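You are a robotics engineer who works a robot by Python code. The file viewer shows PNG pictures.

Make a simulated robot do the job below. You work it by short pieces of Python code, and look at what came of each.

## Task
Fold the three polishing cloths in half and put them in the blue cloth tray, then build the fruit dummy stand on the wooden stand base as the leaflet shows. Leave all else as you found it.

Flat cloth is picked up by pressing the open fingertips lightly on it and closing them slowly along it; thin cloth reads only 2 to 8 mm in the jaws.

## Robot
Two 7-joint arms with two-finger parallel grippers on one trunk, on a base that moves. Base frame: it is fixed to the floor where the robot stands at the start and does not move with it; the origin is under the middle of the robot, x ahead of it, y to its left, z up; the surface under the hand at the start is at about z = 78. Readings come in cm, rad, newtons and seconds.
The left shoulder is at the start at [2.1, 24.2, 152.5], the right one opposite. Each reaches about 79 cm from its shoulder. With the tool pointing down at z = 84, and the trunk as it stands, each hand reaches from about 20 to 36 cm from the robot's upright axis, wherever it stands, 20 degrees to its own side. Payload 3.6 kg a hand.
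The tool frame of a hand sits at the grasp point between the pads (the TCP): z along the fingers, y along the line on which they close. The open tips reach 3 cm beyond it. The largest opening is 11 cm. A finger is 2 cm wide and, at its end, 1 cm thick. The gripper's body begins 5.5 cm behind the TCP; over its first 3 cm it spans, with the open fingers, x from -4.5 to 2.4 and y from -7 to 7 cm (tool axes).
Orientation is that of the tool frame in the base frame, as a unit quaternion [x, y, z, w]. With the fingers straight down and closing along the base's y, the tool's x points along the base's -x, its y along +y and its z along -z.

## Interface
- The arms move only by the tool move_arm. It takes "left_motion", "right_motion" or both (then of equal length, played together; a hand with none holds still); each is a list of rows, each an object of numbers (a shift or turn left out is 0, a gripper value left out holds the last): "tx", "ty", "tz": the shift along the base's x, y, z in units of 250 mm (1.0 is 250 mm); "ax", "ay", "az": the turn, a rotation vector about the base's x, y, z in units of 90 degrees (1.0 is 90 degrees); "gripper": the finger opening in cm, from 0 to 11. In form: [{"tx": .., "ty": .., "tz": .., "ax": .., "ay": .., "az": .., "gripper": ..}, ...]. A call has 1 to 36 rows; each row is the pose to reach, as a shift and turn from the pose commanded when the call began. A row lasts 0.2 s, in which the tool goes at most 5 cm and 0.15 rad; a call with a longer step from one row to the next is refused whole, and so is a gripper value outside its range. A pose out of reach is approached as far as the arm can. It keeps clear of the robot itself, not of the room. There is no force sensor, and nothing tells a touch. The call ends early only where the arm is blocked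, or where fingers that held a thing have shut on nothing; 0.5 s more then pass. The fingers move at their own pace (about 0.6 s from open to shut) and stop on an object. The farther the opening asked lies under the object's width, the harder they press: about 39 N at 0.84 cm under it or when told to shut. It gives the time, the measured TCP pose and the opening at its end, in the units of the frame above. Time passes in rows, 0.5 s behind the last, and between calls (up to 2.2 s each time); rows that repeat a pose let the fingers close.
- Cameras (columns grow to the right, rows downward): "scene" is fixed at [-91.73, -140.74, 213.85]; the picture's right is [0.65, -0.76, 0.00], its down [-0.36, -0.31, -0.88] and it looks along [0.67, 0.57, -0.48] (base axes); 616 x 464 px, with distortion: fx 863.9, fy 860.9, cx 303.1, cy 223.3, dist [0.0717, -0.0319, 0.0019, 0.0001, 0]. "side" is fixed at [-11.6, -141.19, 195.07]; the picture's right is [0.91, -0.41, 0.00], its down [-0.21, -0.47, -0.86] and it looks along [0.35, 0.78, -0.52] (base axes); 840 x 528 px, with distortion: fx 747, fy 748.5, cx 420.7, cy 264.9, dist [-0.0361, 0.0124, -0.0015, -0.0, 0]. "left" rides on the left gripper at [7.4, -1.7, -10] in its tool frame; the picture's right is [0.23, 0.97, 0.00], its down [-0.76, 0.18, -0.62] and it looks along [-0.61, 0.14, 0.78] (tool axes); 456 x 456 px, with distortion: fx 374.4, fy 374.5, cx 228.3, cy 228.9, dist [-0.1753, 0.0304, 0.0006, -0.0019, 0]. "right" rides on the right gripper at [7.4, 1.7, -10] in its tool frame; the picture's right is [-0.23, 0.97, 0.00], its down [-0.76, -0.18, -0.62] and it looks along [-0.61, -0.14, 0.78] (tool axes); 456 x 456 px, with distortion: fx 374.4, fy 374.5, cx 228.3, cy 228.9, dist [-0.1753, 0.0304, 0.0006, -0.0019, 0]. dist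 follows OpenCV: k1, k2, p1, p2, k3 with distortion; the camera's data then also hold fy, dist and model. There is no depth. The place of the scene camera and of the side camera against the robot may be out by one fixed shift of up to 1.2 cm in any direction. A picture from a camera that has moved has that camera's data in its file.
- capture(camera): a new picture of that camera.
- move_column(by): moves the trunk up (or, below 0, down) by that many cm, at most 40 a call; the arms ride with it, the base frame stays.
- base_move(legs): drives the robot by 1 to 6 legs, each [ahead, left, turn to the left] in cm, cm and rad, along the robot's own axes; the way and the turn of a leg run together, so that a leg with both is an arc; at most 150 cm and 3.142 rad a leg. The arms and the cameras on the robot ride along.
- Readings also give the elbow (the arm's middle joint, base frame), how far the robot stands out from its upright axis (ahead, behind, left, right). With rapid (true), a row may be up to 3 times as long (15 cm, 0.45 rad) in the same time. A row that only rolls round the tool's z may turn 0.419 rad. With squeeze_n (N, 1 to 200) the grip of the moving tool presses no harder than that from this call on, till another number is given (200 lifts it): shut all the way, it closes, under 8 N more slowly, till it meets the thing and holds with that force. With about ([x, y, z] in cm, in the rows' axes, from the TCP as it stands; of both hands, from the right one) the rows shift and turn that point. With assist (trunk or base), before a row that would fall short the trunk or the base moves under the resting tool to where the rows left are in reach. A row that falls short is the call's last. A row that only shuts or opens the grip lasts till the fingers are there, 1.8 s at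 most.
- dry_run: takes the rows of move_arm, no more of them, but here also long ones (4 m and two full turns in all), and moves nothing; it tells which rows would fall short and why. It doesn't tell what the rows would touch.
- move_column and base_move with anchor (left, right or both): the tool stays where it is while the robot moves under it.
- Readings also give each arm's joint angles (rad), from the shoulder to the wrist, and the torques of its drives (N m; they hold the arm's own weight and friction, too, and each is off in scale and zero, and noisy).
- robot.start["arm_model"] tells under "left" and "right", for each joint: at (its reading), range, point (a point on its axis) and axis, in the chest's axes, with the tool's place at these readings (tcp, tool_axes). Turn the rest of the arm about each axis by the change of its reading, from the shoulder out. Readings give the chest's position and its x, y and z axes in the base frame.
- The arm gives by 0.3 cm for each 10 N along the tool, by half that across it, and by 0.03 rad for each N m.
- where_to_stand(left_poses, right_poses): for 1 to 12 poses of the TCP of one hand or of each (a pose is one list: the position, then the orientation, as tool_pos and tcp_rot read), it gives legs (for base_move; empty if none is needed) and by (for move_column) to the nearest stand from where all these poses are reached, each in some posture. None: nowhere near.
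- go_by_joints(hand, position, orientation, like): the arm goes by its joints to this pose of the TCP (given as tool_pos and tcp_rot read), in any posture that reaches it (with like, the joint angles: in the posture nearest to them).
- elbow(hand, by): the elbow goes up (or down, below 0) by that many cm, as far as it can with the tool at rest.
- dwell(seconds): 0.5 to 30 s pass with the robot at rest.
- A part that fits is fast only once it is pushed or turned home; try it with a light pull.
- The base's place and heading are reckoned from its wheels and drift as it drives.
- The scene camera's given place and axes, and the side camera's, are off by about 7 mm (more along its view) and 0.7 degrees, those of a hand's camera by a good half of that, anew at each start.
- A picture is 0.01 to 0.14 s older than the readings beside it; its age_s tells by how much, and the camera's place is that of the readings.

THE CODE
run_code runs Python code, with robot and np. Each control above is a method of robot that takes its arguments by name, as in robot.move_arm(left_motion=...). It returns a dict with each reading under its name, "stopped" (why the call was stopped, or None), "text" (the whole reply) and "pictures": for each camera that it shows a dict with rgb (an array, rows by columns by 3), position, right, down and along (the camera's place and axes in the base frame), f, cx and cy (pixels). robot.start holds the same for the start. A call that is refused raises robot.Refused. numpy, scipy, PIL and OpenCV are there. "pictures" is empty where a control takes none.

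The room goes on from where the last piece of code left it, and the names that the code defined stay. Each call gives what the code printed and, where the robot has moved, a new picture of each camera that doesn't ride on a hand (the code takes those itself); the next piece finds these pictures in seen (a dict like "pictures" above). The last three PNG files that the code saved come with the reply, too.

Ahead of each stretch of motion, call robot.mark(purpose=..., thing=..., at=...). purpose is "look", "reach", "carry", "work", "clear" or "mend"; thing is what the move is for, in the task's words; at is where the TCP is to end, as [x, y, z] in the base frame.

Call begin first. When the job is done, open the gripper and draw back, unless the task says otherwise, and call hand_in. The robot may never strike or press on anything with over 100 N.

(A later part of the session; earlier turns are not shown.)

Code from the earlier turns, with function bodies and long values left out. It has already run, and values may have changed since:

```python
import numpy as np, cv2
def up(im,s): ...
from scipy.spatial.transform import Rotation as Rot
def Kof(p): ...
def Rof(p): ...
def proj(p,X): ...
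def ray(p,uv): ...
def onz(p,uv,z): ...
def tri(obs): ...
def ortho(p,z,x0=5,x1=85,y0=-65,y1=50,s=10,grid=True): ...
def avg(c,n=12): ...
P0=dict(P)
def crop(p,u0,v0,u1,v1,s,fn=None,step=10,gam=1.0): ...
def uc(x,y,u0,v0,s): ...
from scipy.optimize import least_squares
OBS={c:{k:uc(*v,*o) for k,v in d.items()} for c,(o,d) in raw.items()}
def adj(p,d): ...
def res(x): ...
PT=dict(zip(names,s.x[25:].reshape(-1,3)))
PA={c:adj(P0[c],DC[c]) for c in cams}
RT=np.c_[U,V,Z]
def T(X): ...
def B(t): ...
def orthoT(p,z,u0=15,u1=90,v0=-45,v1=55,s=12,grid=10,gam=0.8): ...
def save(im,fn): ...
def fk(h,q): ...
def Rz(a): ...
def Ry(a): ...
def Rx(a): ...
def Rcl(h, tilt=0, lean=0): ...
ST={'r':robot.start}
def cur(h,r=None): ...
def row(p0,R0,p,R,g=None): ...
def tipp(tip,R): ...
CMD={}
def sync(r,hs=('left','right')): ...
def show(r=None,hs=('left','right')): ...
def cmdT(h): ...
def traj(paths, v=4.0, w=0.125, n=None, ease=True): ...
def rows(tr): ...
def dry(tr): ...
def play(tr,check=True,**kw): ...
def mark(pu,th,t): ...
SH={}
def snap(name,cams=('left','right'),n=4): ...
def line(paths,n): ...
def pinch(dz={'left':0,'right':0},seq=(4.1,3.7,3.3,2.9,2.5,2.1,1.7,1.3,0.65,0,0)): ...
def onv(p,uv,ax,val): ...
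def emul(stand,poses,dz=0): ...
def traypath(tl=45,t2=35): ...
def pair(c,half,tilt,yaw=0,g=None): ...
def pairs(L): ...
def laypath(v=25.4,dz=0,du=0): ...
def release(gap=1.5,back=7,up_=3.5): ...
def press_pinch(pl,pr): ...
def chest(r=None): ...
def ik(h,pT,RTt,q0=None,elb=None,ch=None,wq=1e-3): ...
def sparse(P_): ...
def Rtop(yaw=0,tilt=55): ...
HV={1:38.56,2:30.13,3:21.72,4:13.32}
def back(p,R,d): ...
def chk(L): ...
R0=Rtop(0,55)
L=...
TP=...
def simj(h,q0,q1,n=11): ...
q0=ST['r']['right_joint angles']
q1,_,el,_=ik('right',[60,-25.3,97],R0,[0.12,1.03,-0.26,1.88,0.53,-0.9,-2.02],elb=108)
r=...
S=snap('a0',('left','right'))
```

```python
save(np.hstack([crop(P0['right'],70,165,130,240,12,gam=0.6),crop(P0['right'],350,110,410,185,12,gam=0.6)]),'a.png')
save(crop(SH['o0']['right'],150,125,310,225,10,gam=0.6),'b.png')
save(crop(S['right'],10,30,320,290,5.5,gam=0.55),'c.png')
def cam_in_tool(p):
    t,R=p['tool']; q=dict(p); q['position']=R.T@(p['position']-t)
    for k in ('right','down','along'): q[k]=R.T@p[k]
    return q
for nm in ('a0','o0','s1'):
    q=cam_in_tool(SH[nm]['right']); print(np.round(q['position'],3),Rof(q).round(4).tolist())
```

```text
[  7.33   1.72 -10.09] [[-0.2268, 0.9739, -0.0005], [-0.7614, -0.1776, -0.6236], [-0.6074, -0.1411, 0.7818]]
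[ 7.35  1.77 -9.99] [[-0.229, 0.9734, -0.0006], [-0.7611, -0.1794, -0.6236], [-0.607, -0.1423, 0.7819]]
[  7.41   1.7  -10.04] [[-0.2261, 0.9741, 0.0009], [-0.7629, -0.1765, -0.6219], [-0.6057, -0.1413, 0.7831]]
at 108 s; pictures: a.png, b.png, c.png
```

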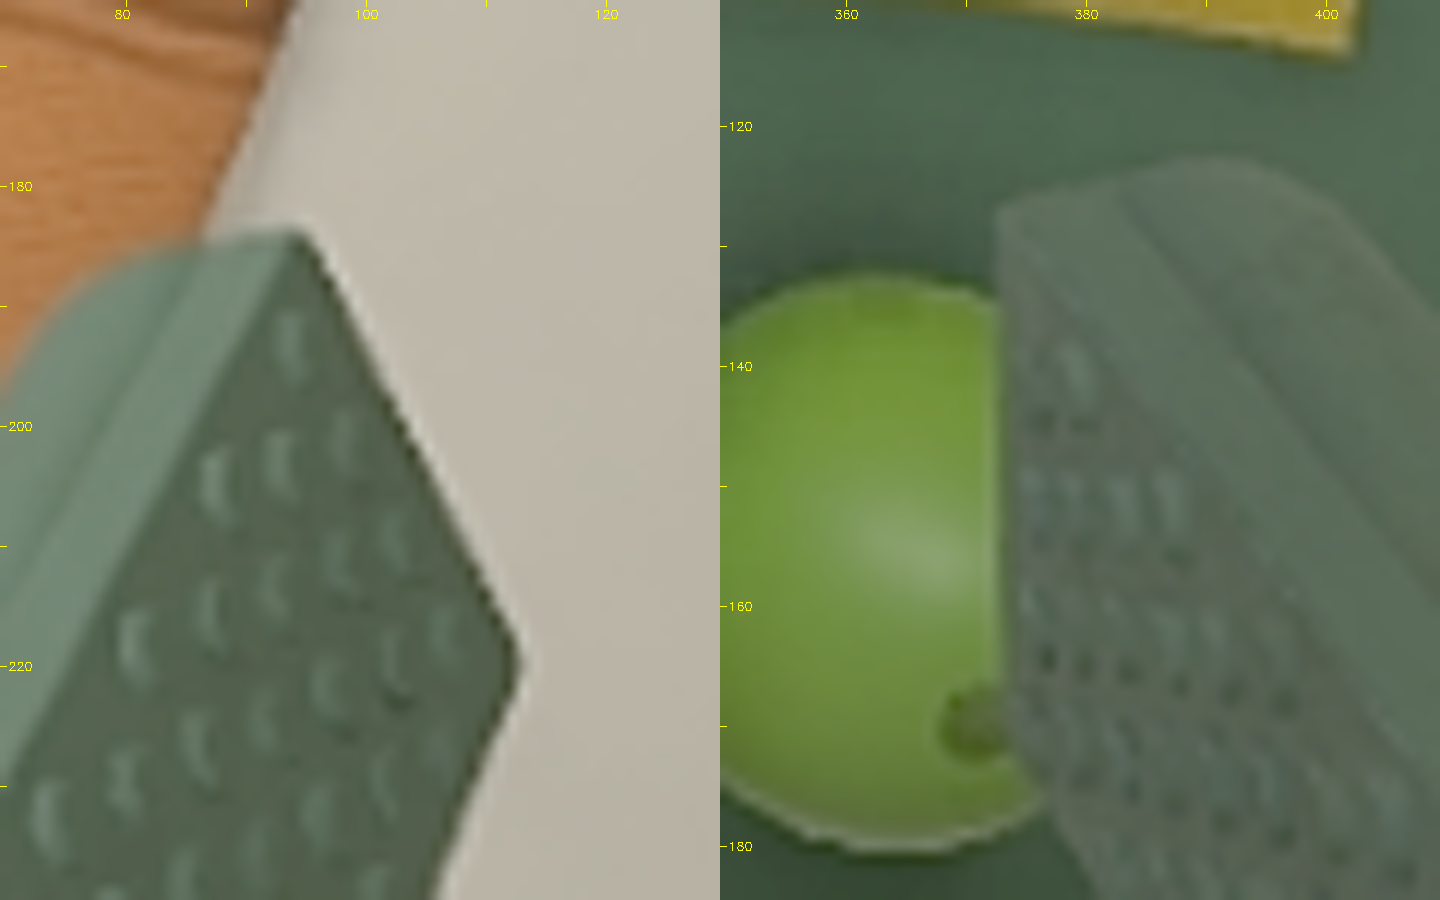

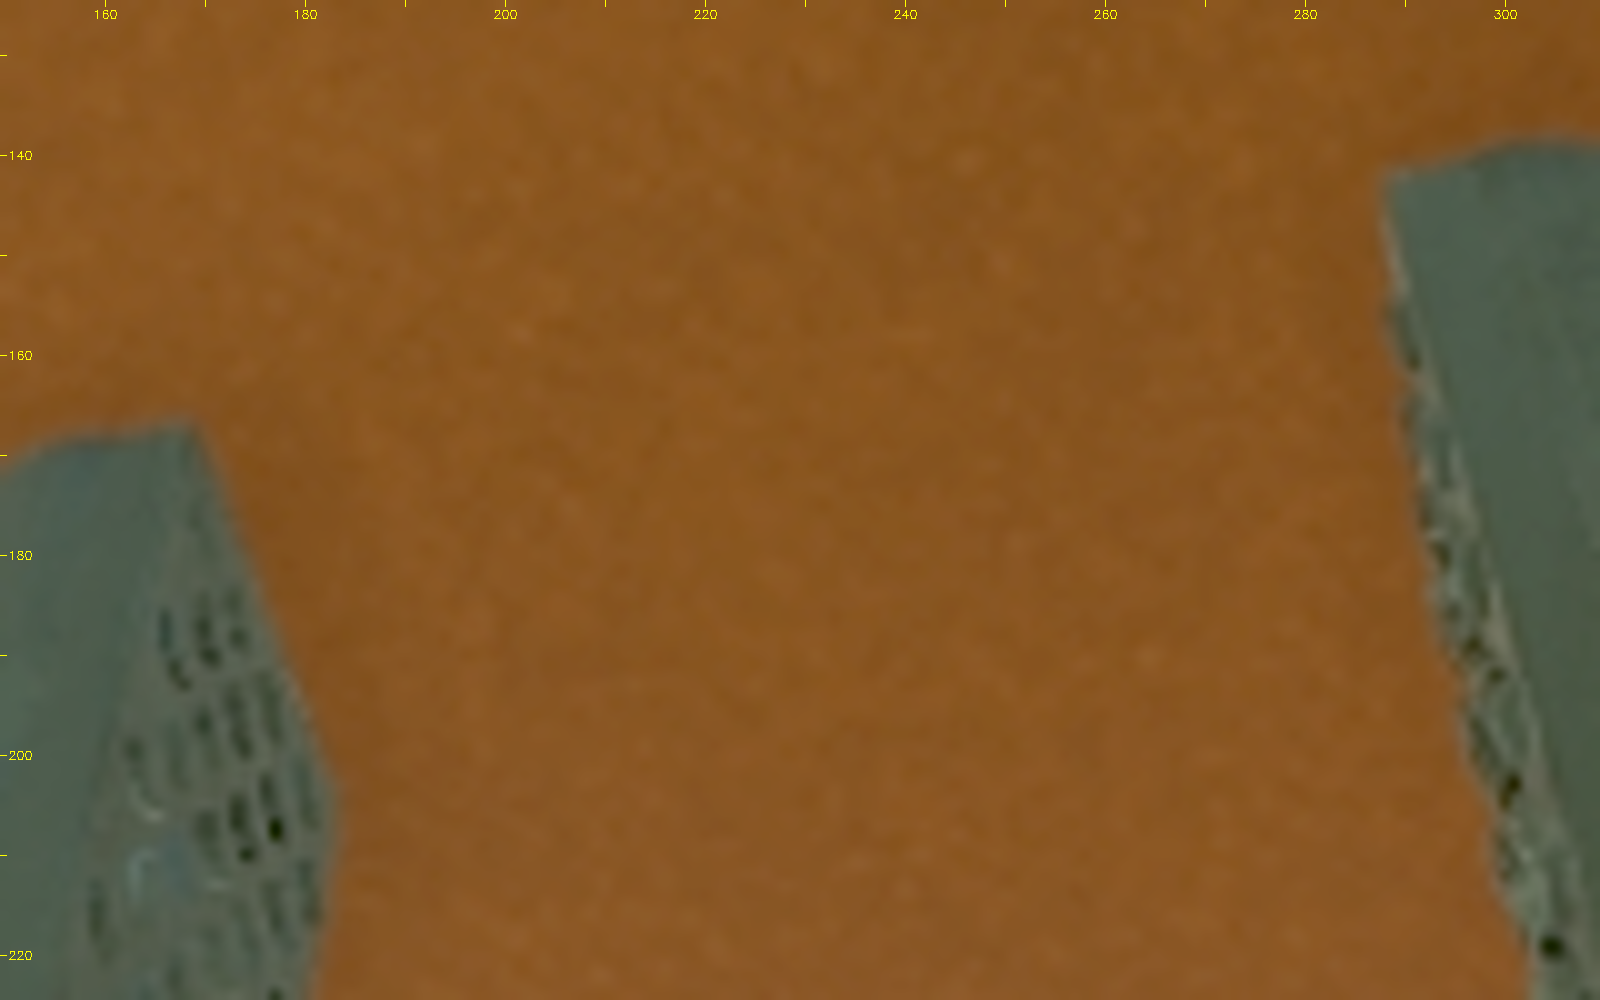

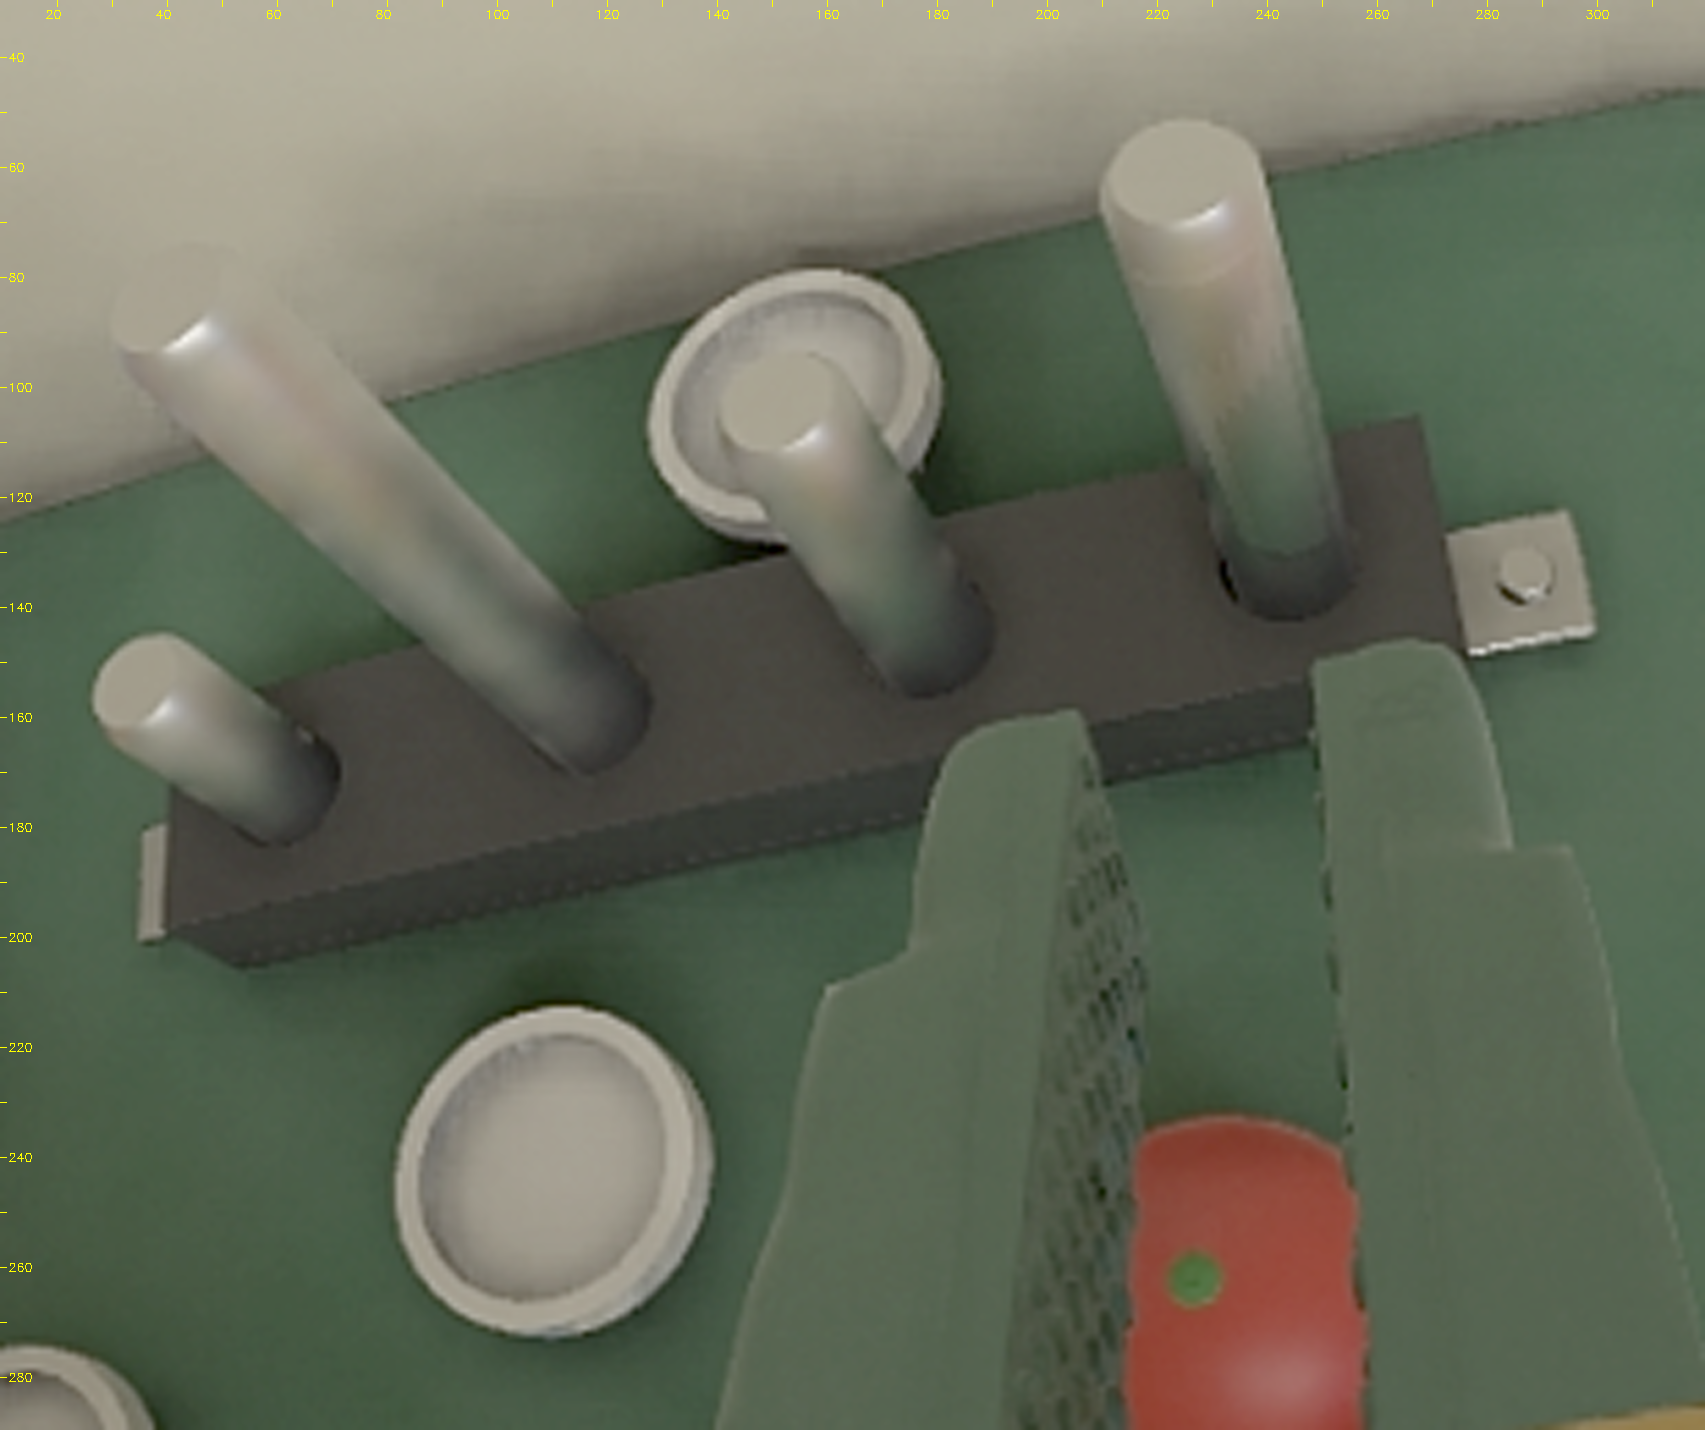

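```python
C0=dict(P0['right']); C0['position']=np.array([7.38,1.72,-10.03])
Rm=Rot.from_matrix([Rof(cam_in_tool(SH[n]['right'])) for n in SH if 'right' in SH[n]]).mean().as_matrix()
C0['position']=np.mean([cam_in_tool(SH[n]['right'])['position'] for n in SH if 'right' in SH[n]],0)
C0['right'],C0['down'],C0['along']=Rm
print(C0['position'],Rm.round(4).tolist())
FO=[((1,-5.5),(94.7,183.5)),((-1,-5.5),(113.2,219.5)),((1,5.5),(372.5,126.7)),((-1,5.5),(373,171)),((1,-2.255),(169.2,166.6)),((-1,-2.255),(183.6,205)),((1,2.255),(287.6,142)),((1,-.755),(205.9,158.7)),((1,.755),(248.5,149.9))]
def f(x):
    q=adj(C0,x[:6])
    X=[[a*x[6],b+np.sign(b)*x[7],3+x[8]] for (a,b),_ in FO]
    return np.r_[((proj(q,X)-[u for _,u in FO])/0.4).ravel(),x[:3]/0.25,x[3:6]/0.005,(x[6]-1)/0.1,x[7]/0.1,x[8]/0.05]
s=least_squares(f,np.r_[np.zeros(6),1,0,0]); print(s.x[:3],np.degrees(s.x[3:6]),s.x[6:],s.fun[:18]*0.4)
CT=adj(C0,s.x[:6])
def fix(p,pose=None):
    t,R=pose or p['tool']; q=dict(p); q['position']=t+R@CT['position']
    for k in ('right','down','along'): q[k]=R@CT[k]
    return q
def ring(c,r,n=72,ax=None):
    a=np.linspace(0,2*np.pi,n); e1,e2=(np.array([1.,0,0]),np.array([0,1.,0])) if ax is None else ax
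    return np.array(c,float)+r*(np.outer(np.cos(a),e1)+np.outer(np.sin(a),e2))
A=fix(S['right'])
for nm,q in dict(R1=(146,684),R2=(172,300),R3=(781,402),R4=(1180,172),cB=(545,1168),cD=(790,400),rs=(1525,574),rd=(1194,1278)).items():
    print(nm,T(onz(A,uc(*q,10,30,5.5),PT[nm][2]+(0.3 if nm=='rs' else 0))),T(PT[nm]))
    if nm!='rs':
        o=[(A,uc(*q,10,30,5.5)),(adj(PA['side'],np.r_[B([-0.5,0,0]),0,0,0]),OBS['side'][nm]),(adj(PA['scene'],np.r_[B([-0.5,0,0]),0,0,0]),OBS['scene'][nm])]
        X,e=tri(o); print('    tri',T(X),e)
save(orthoT(A,80.3,u0=58,u1=86,v0=-34,v1=2,s=40,grid=2,gam=0.55),'a.png')
```

```text
[  7.35   1.76 -10.05] [[-0.2272, 0.9739, -0.0003], [-0.7621, -0.178, -0.6225], [-0.6063, -0.1412, 0.7826]]
[ 0.04 -0.18  0.17] [ 0.25 -0.   -0.11] [ 0.96  0.08 -0.01] [ 0.03 -0.36 -0.    0.   -0.08  0.05 -0.02 -0.55 -0.09 -0.1  -0.1   0.66  0.01  0.29  0.18 -0.06  0.05  0.06]
R1 [73.24 -7.52 84.74] [73.61 -7.4  84.74]
    tri [73.05 -7.62 84.9 ] [array([-0.3,  0.9]), array([0. , 0.2]), array([ 0.3, -0.1])]
R2 [ 74.02 -12.76  91.43] [ 73.96 -12.68  91.43]
    tri [ 73.25 -13.23  91.9 ] [array([0.8, 3. ]), array([-0.1,  0.4]), array([ 0.6, -0.8])]
R3 [ 73.55 -19.14  86.93] [ 73.89 -18.96  86.93]
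    tri [ 73.29 -19.21  87.15] [array([-0.1,  1. ]), array([-0.1,  0. ]), array([ 0.3, -0.1])]
R4 [ 73.24 -25.19  89.79] [ 73.54 -25.45  89.79]
    tri [ 73.2  -25.22  89.64] [array([1.1, 1.8]), array([ 0.5, -0.2]), array([-0.1, -0.2])]
cB [ 65.68 -12.06  80.28] [ 65.89 -12.16  80.28]
    tri [ 65.59 -12.    80.22] [array([-0.3,  1.3]), array([0.2, 0. ]), array([0.2, 0. ])]
cD [ 78.79 -16.96  80.34] [ 79.17 -17.11  80.34]
    tri [ 78.77 -16.97  80.25] [array([0.5, 0.7]), array([ 0.2, -0.3]), array([0. , 0.1])]
rs [ 73.53 -28.79  78.39] [ 73.82 -28.93  78.09]
rd [ 61.8  -22.53  82.64] [ 61.98 -22.66  82.64]
    tri [ 61.66 -22.47  82.44] [array([-0.1,  2.5]), array([ 0.6, -0.1]), array([0.3, 0.1])]
at 108 s; pictures: a.png
```

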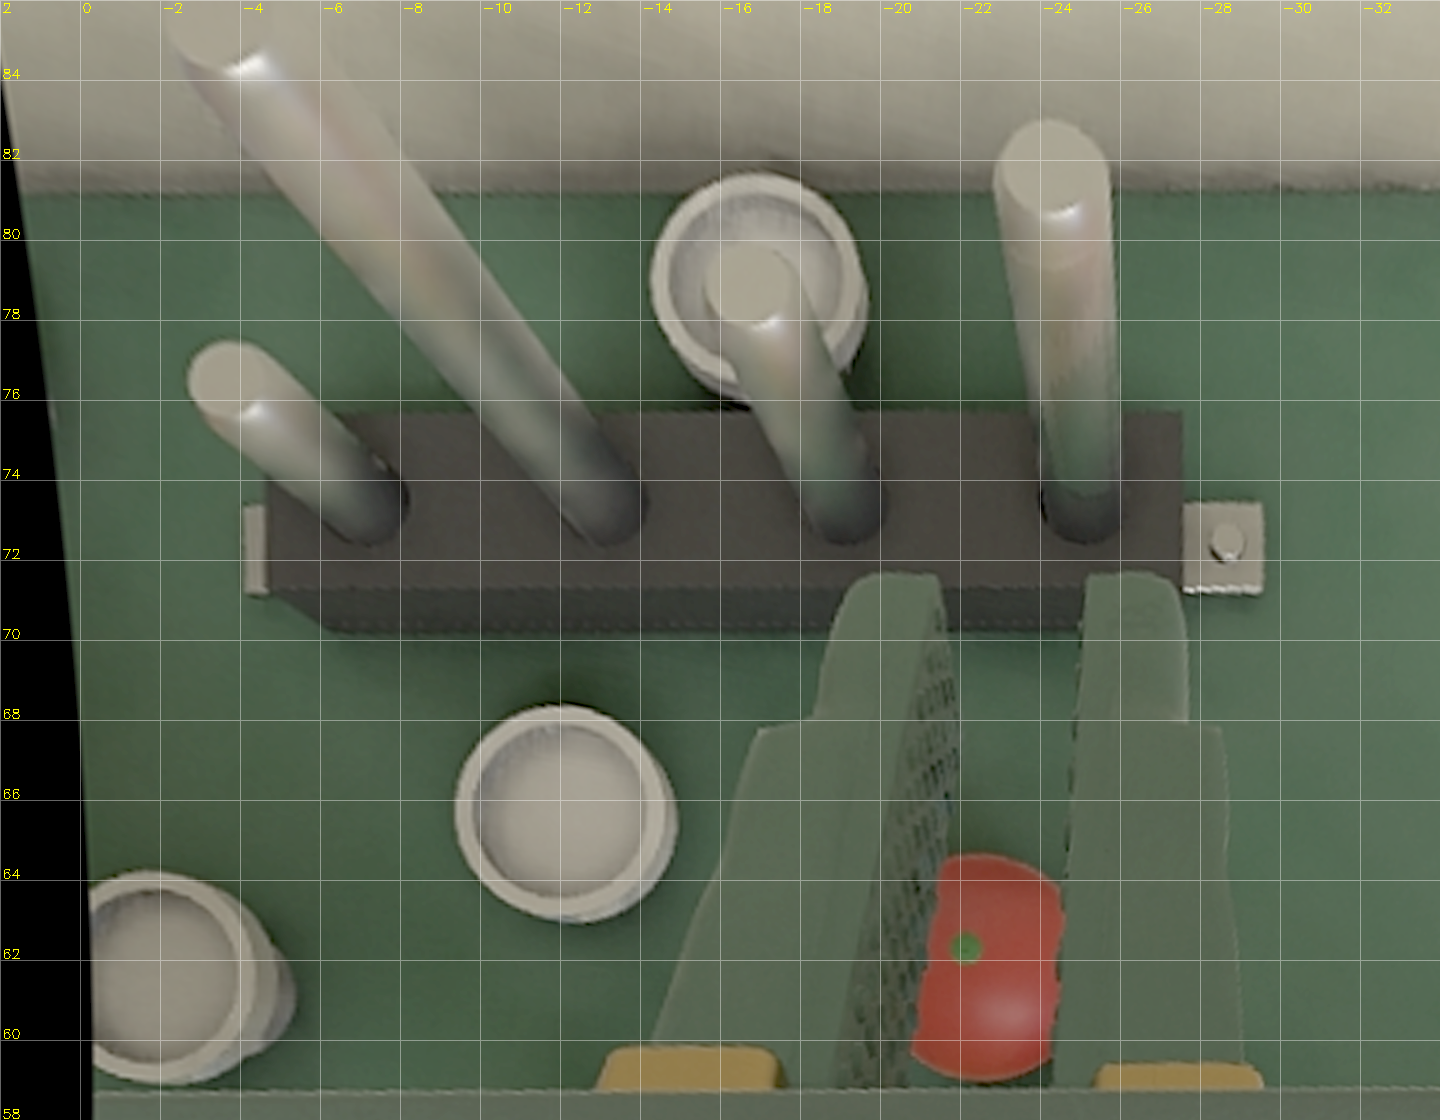

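```python
g=np.array([73.33,-25.17,87.3])
play(traj({'right':[(back(g,R0,6),R0,4.0),(g,R0,4.0)]},v=3))
def hs(name,n=4):
    S=snap(name,('right',),n); return fix(S['right'])
def ov(A,curves,box=(110,90,340,300),s=6,fn='a.png',gam=0.55,tool=False):
    im=crop(A,*box,s,gam=gam)
    for cv,col in curves:
        uv=proj(CT if tool else A,cv if tool else B(cv)); uv=(uv-box[:2]+0.5)*s-0.5
        cv2.polylines(im,[np.round(uv*8).astype(np.int32)],False,col,1,cv2.LINE_AA,3)
    if fn: save(im,fn)
    return im
A=hs('r1a')
ov(A,[(ring([73.24,-25.19,89.7],0.8),(255,0,0)),(ring([73.5,-25.12,80.3],1.08),(0,255,255))],box=(110,90,340,320));
```

```text
t 109.8 stopped None base [11.18, 5.97, -0.151] chest [15.29, 5.42, 122.84] [0.9825, -0.1484, -0.113] out [61.0, 31.0, 62.0, 54.0]
right tcp [ 73.31 -25.18  87.4 ] err [-0.02 -0.01  0.1 ] rerr [-0.32 -0.    0.2 ] w 4.04 elbow [ 30.61 -34.38 102.49] q [ 0.36  0.85 -0.39  1.53  0.51 -0.76 -2.24] tau [ 9.01  8.85  5.76  4.45 -0.4   0.47 -0.04]
at 110 s; pictures: scene, side, a.png
```

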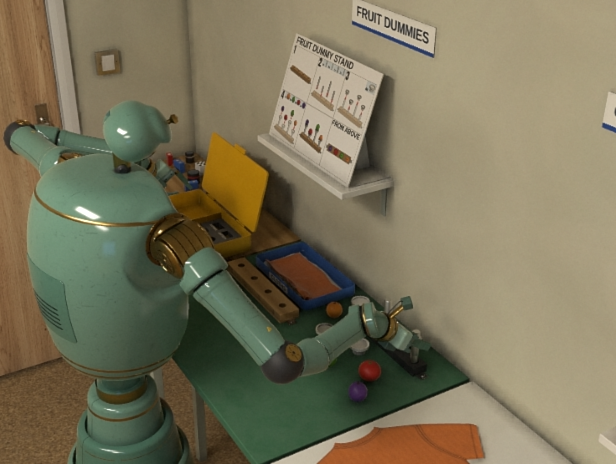

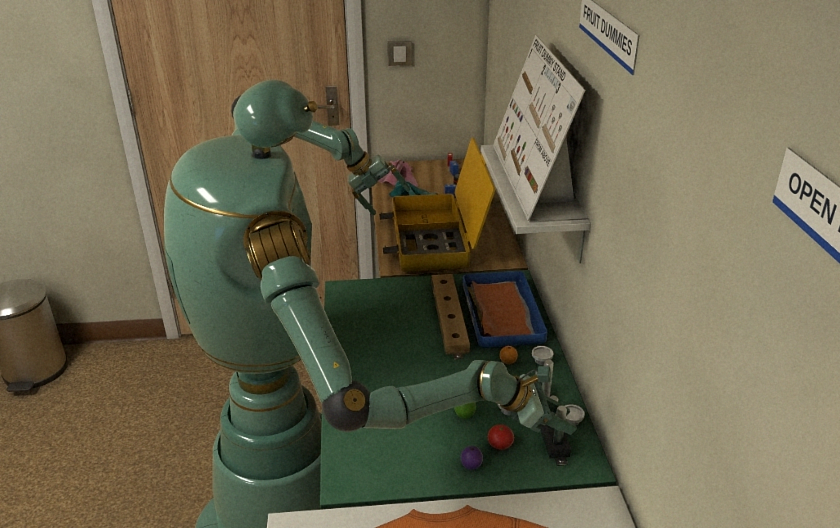

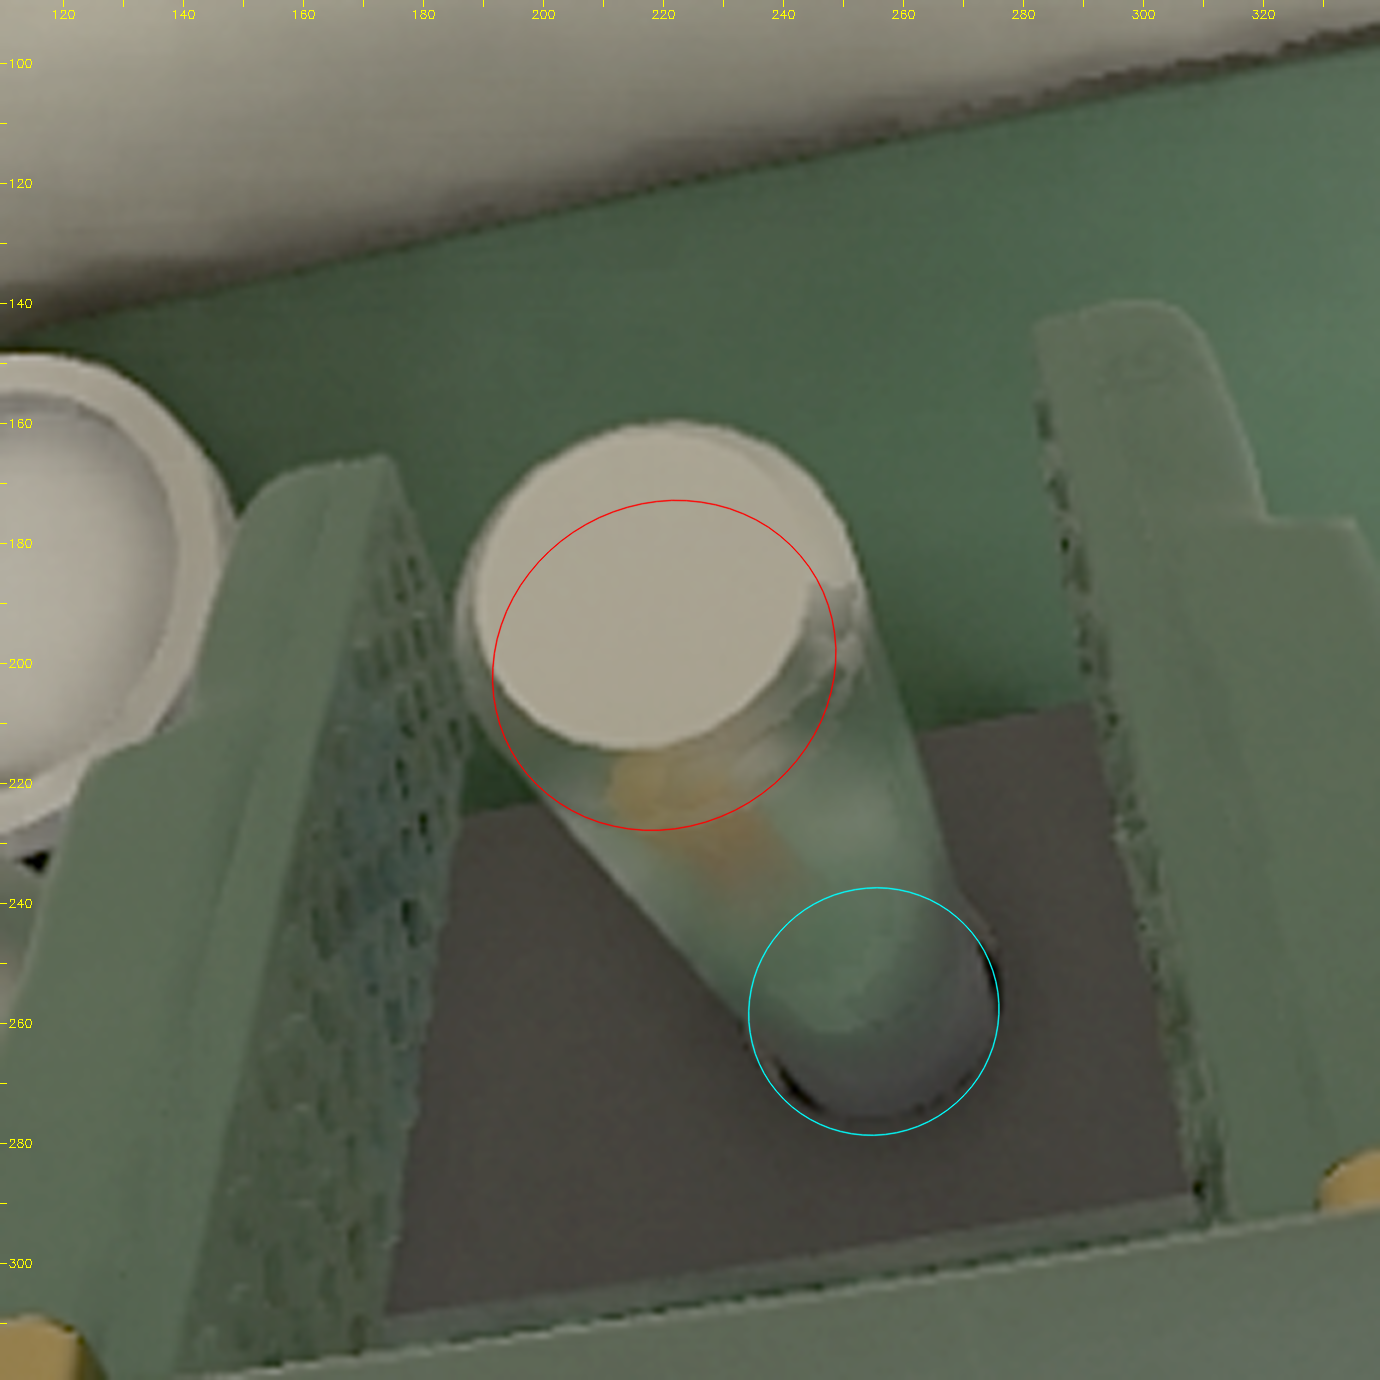

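```python
A0=fix(SH['a0']['right'])
X,e=tri([(A0,uc(1180,172,10,30,5.5)),(A,uc(643,587,110,90,6))]); print('top',T(X),e)
X2,e=tri([(A0,uc(1286,560,10,30,5.5)),(A,uc(872,998,110,90,6))]); print('hole',T(X2),e)
print(T(onz(A,uc(872,998,110,90,6),80.3)))
def grip(w,n=2,h='right',**kw):
    p,R=cmdT(h); return play({h:[(p,R,w)]*n},check=False,**kw)
grip(0.0,1)
A1=hs('r1b')
mark('carry','rod for hole 1 of the fruit dummy stand',[56.8,38.5,90])
play(traj({'right':[(g+[0,0,4.5],R0)]},n=6))
A2=hs('r1c')
save(np.hstack([crop(A1,160,130,310,310,6,gam=0.55),crop(A2,160,130,310,310,6,gam=0.55)]),'a.png')
```

```text
top [ 73.87 -25.09  89.1 ] [array([-0.6, -0. ]), array([1.3, 0.1])]
hole [ 73.65 -25.06  80.07] [array([ 0.5, -0.1]), array([-0.9,  0.1])]
[ 73.6  -25.13  80.3 ]
t 110.9 stopped None base [11.18, 5.97, -0.151] chest [15.27, 5.44, 122.84] [0.9825, -0.1484, -0.1128] out [61.0, 31.0, 62.0, 54.0]
right tcp [ 73.34 -25.15  87.37] err [0.01 0.02 0.07] rerr [-0.15 -0.08  0.16] w 1.91 elbow [ 30.61 -34.38 102.49] q [ 0.36  0.85 -0.39  1.53  0.51 -0.75 -2.24] tau [ 7.09  9.44  5.2   3.25 -0.47  0.07 -0.09]
t 112.4 stopped None base [11.18, 5.97, -0.151] chest [15.3, 5.41, 122.8] [0.9824, -0.1484, -0.1134] out [61.0, 31.0, 62.0, 56.0]
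right tcp [ 73.35 -25.22  91.75] err [ 0.02 -0.05 -0.05] rerr [-0.33  0.05  0.22] w 1.91 elbow [ 30.84 -35.65 103.99] q [ 0.37  0.91 -0.36  1.64  0.62 -0.88 -2.22] tau [ 9.42  9.86  6.32  4.55 -0.43  0.44  0.01]
at 112 s; pictures: scene, side, a.png
```

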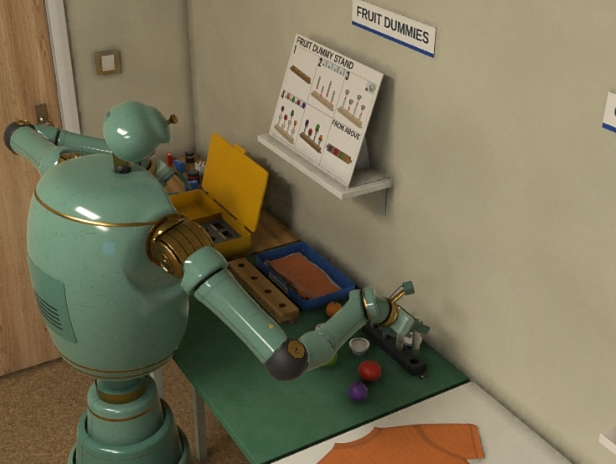

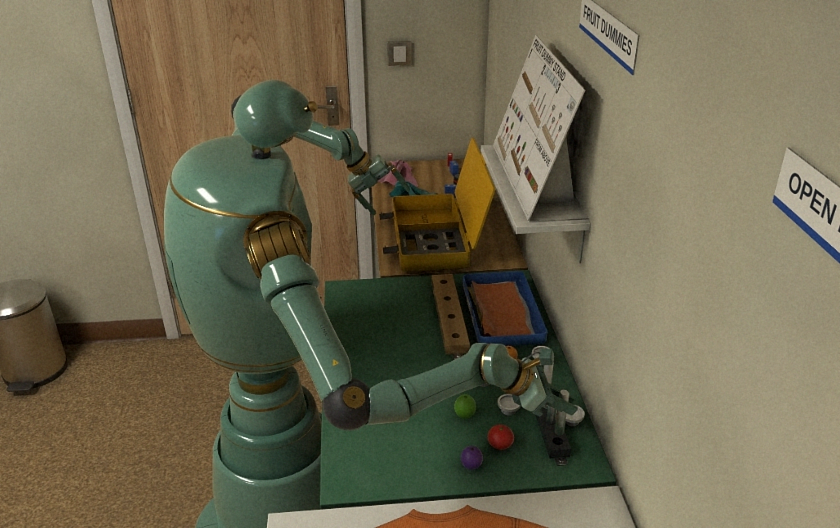

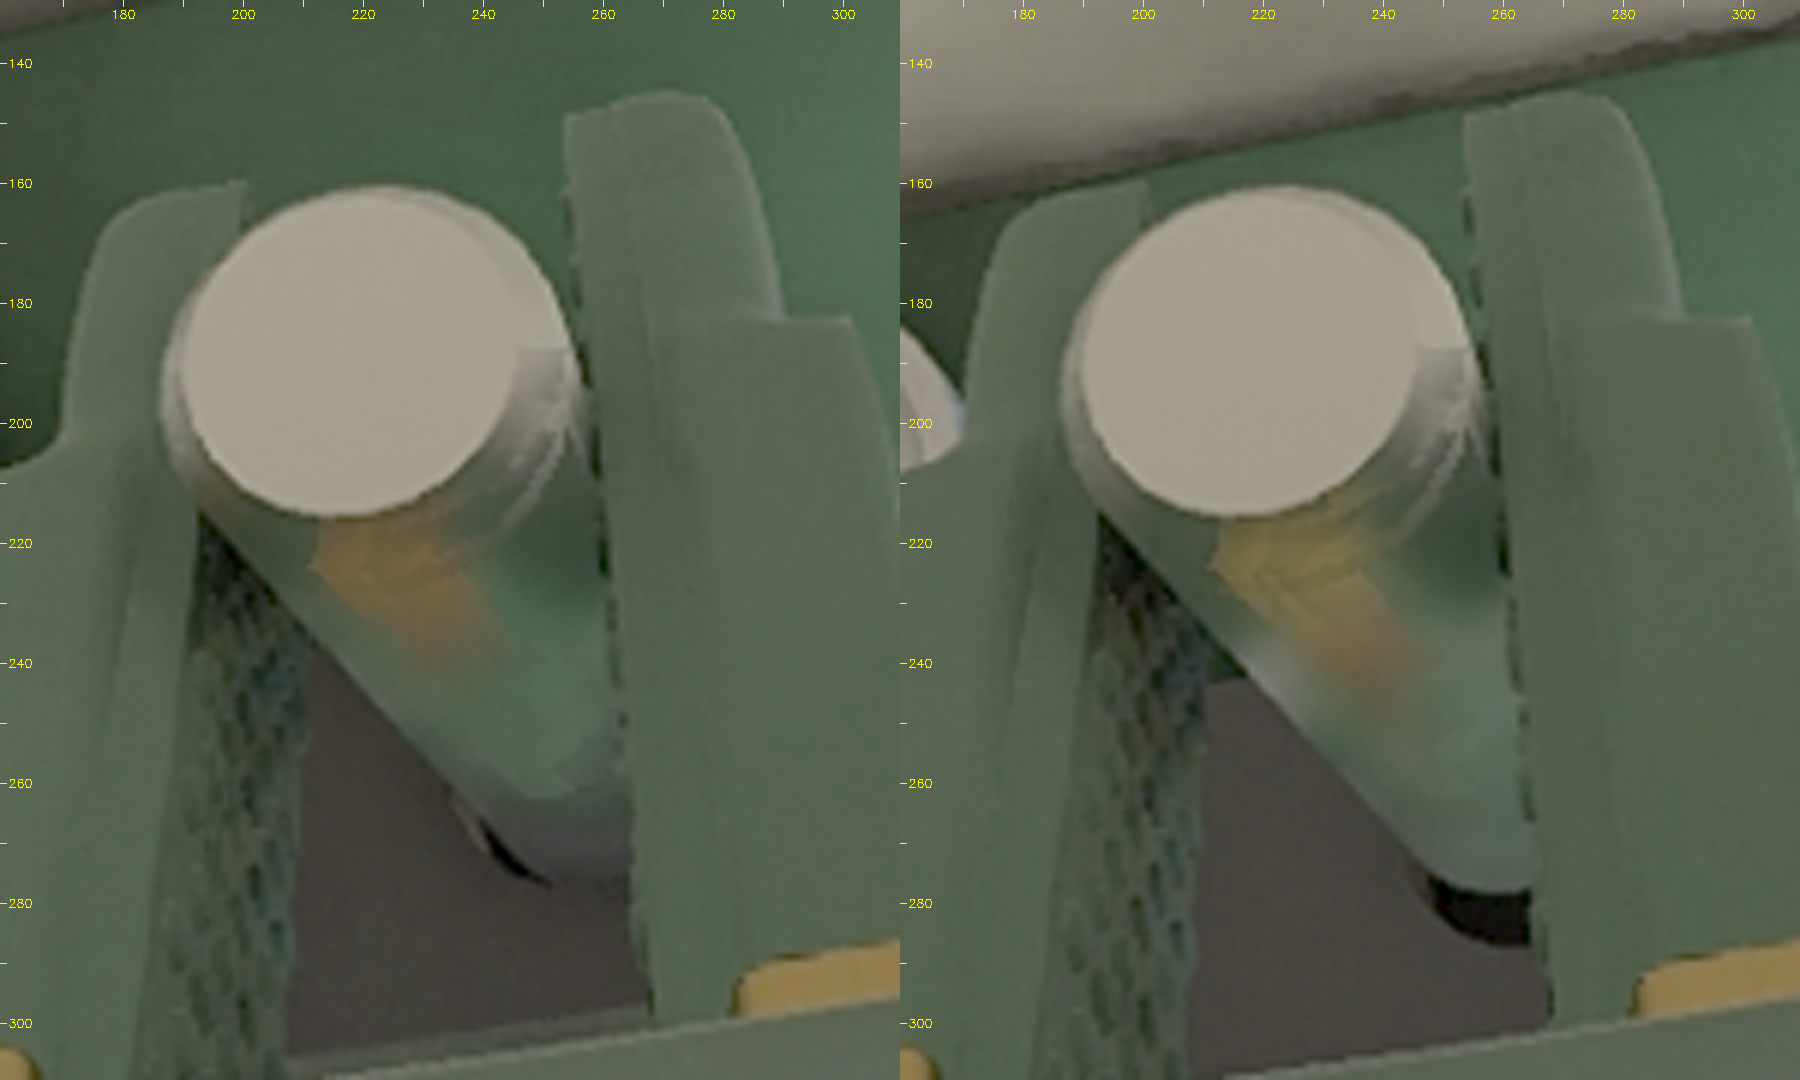

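```python
def totool(p,X): t,R=p['tool']; return R.T@(X-t)
top=totool(A,X); bot=totool(A,X2); print(top,bot)
top[1]=0;bot[1]=0
ax=(top-bot)/np.linalg.norm(top-bot); print('tilt for upright',np.degrees(np.arctan2(ax[0],-ax[2])))
def rodcurves(top,ax,Lr,r=1.0):
    e2=np.array([0,1.,0]); e1=np.cross(e2,ax)
    cv=[(ring(top,0.81*r,ax=(e1,e2)),(255,0,0)),(ring(top-0.4*ax,r,ax=(e1,e2)),(255,255,0)),(ring(top-(Lr-0.4)*ax,r,ax=(e1,e2)),(0,255,255)),(ring(top-Lr*ax,0.81*r,ax=(e1,e2)),(0,0,255))]
    c=CT['position']-top; c=c-ax*(c@ax); d=np.linalg.norm(c); c/=d; n=np.cross(ax,c)
    for s_ in (1,-1):
        o=r*(c*r/d+s_*n*np.sqrt(1-(r/d)**2)); cv.append((np.array([top+o-t*ax for t in np.linspace(.4,Lr-.4,10)]),(255,0,255)))
    return cv
ov(A2,rodcurves(top,ax,10.9),box=(170,145,290,300),s=8,tool=True)
S=snap('r1d',('side','scene'))
im=crop(S['side'],520,370,600,470,10,gam=0.6); t,R=A2['tool']
for Lr in (0,9,10,11,12):
    q=(proj(adj(S['side'],np.r_[B([-0.3,0.1,0]),0,0,0]),t+R@(top-Lr*ax))[0]-[520,370]+.5)*10; cv2.circle(im,(int(q[0]),int(q[1])),3,(255,0,0),-1)
save(im,'b.png')
```

```text
[ 1.71 -0.08 -0.52] [-5.81 -0.15  4.48]
tilt for upright 56.399629978931564
at 112 s; pictures: a.png, b.png
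```

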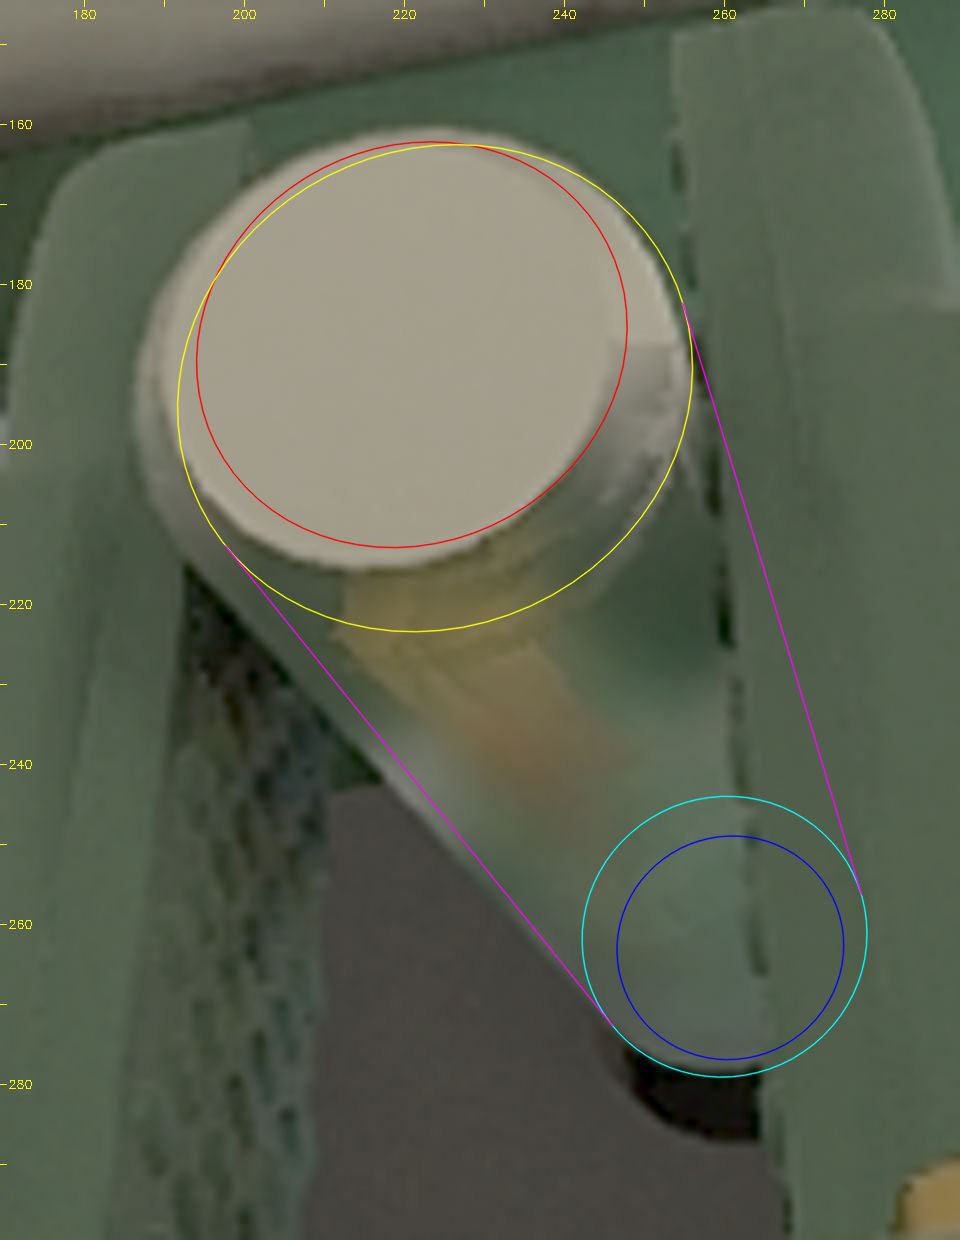

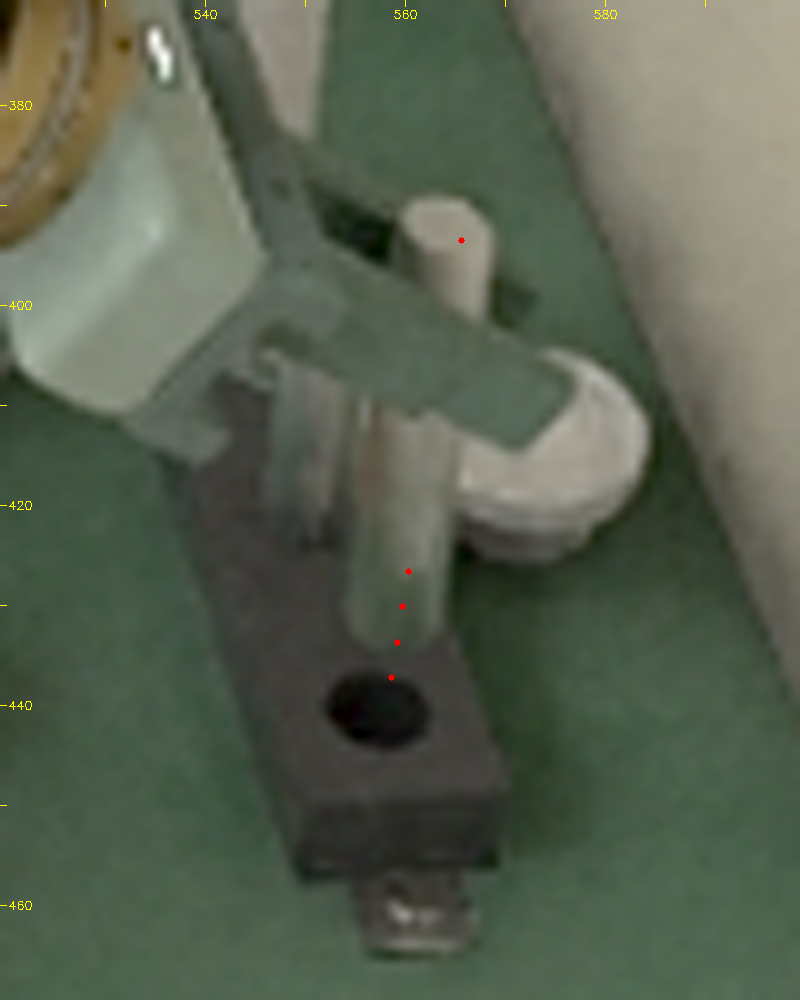

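```python
def dcurve(uv,pts):
    a=uv[:-1];b=uv[1:];d=b-a; o=[]
    for p in pts:
        t=np.clip(((p-a)*d).sum(1)/(d*d).sum(1),0,1); e=p-(a+t[:,None]*d); i=np.argmin((e*e).sum(1))
        o.append(np.linalg.norm(e[i])*np.sign(d[i,0]*e[i,1]-d[i,1]*e[i,0]))
    return np.array(o)
def PP(L,u0,v0,s): return np.array([uc(*q,u0,v0,s) for q in L])
face=PP([(160,385),(190,490),(260,550),(350,567),(450,552),(540,500),(600,420),(612,350),(585,240),(290,170),(200,260)],170,145,8)
sho=PP([(135,400),(150,490),(660,290),(600,190),(520,145)],170,145,8)
sil=PP([(190,565),(380,780),(620,1030)],170,145,8); barc=PP([(650,1055),(710,1068),(755,1063)],170,145,8)
def rodm(x):
    top=np.array([x[0],x[6],x[1]]); ax=np.array([np.sin(x[2]),0,-np.cos(x[2])]); e2=np.array([0,1.,0]); e1=np.cross(e2,ax); r=x[3]
    cv=rodcurves(top,ax,11.0,r); cv[0]=(ring(top,x[4],ax=(e1,e2)),cv[0][1]); cv[1]=(ring(top-x[5]*ax,r,ax=(e1,e2)),cv[1][1]); return cv,top,ax
def f(x):
    cv,_,_=rodm(x); U_=[proj(CT,c[0]) for c in cv]
    ds=[dcurve(U_[4],sil),dcurve(U_[5],sil)]; ds=min(ds,key=lambda d:np.abs(d).sum())
    return np.r_[dcurve(U_[0],face)/.5,dcurve(U_[1],sho)/.5,ds/.4,dcurve(U_[2],barc)/.4,(x[3]-1)/0.02,x[6]/0.03]
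s=least_squares(f,[2.1,-0.9,np.radians(55),1,0.81,0.4,0]); print(s.x,np.degrees(s.x[2]),s.fun)
cv,top,ax=rodm(s.x); ov(A2,cv,box=(170,145,290,300),s=8,tool=True)
t,R=A1['tool']; print(T(t+R@top),T(t+R@(top-9.4*ax)))
```

```text
[ 2.07 -1.13  0.96  0.98  0.8   0.29  0.  ] 55.132863489776355 [-0.43  1.43  1.4  -0.6  -0.64  0.32  1.41  0.27 -0.41 -0.96 -2.25 -0.39 -0.45 -0.35  0.84  0.04  4.28  1.8  -3.27 -0.44 -1.27 -1.03 -1.1   0.12]
[ 73.6  -25.14  89.71] [ 73.59 -25.17  80.31]
at 112 s; pictures: a.png
```

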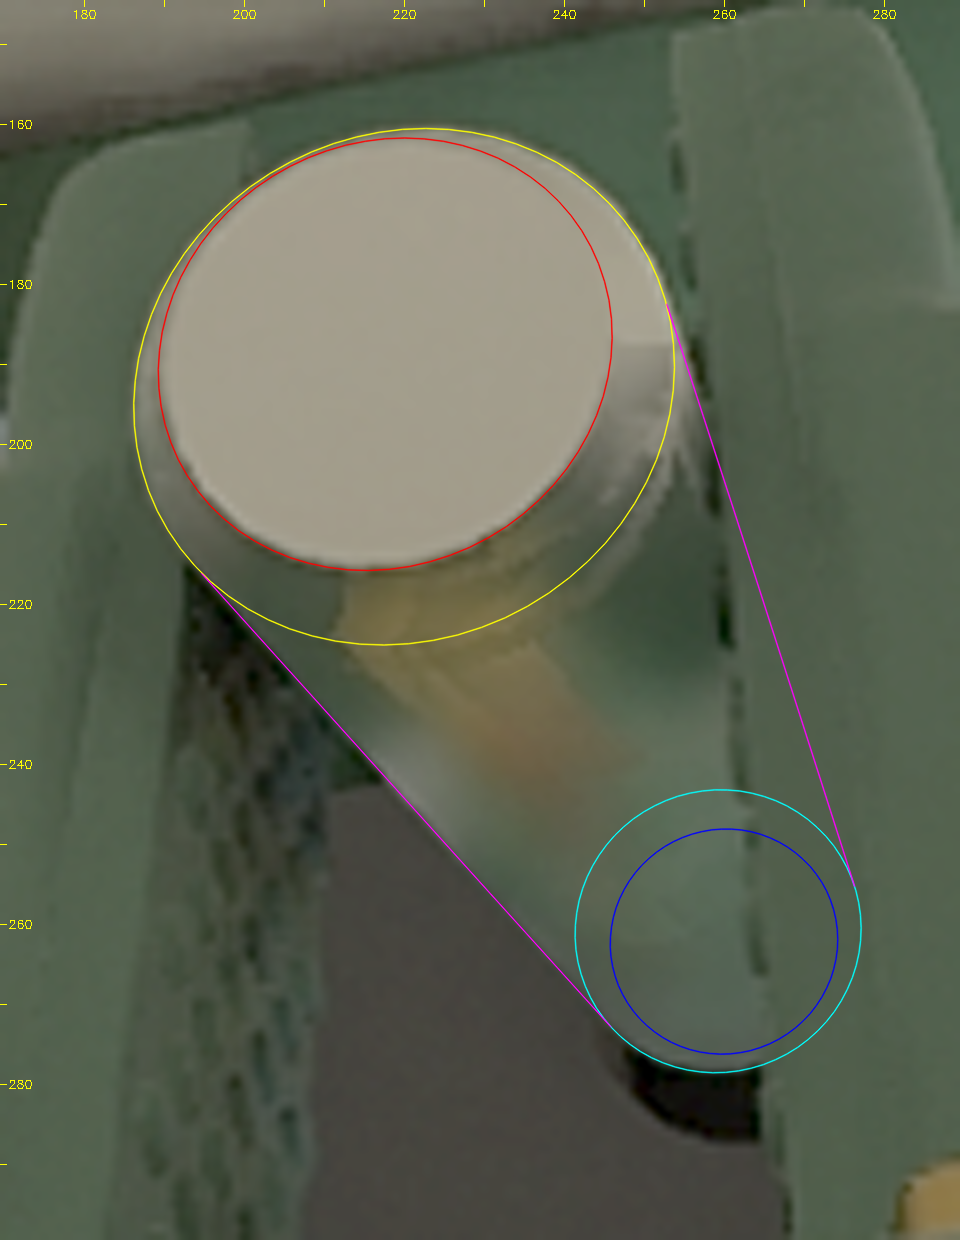

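```python
ROD=dict(top=top,ax=ax,L=11.1,r=0.98); ROD['tip']=top-ROD['L']*ax; ROD['tilt']=np.degrees(s.x[2])
def at(ptool,target,R,g=None): return (np.array(target,float)-R@ptool,R,g)
Rh=Rtop(38,ROD['tilt']); dirv=Rz(38)@[1,0,0]
H={k:np.array([56.85,HV[k]-0.1,80.75]) for k in HV}
tip=ROD['tip']
tr=traj({'right':[at(tip,[67,-23,85.7],R0),at(tip,[57,0,86],Rtop(15)),at(tip,H[1]-4*dirv+[0,0,2.5],Rh)]},v=4.3)
play(tr)
A=hs('r1e')
ov(A,[(ring(H[k],1.0),(0,255,255)) for k in H],box=(60,100,400,330),s=4.5);
```

```text
t 116.5 stopped None base [11.18, 5.97, -0.151] chest [15.3, 5.44, 122.85] [0.9824, -0.1485, -0.113] out [52.0, 31.0, 62.0, 30.0]
right tcp [53.46 35.85 92.05] err [-0.04  0.01  0.04] rerr [0.01 0.03 0.16] w 1.91 elbow [33.84 -1.37 97.9 ] q [ 0.67 -0.21 -1.09  1.41  0.14 -1.29 -2.02] tau [10.   -8.24  2.93  6.99 -0.62  0.3  -0.03]
at 116 s; pictures: scene, side, a.png
```

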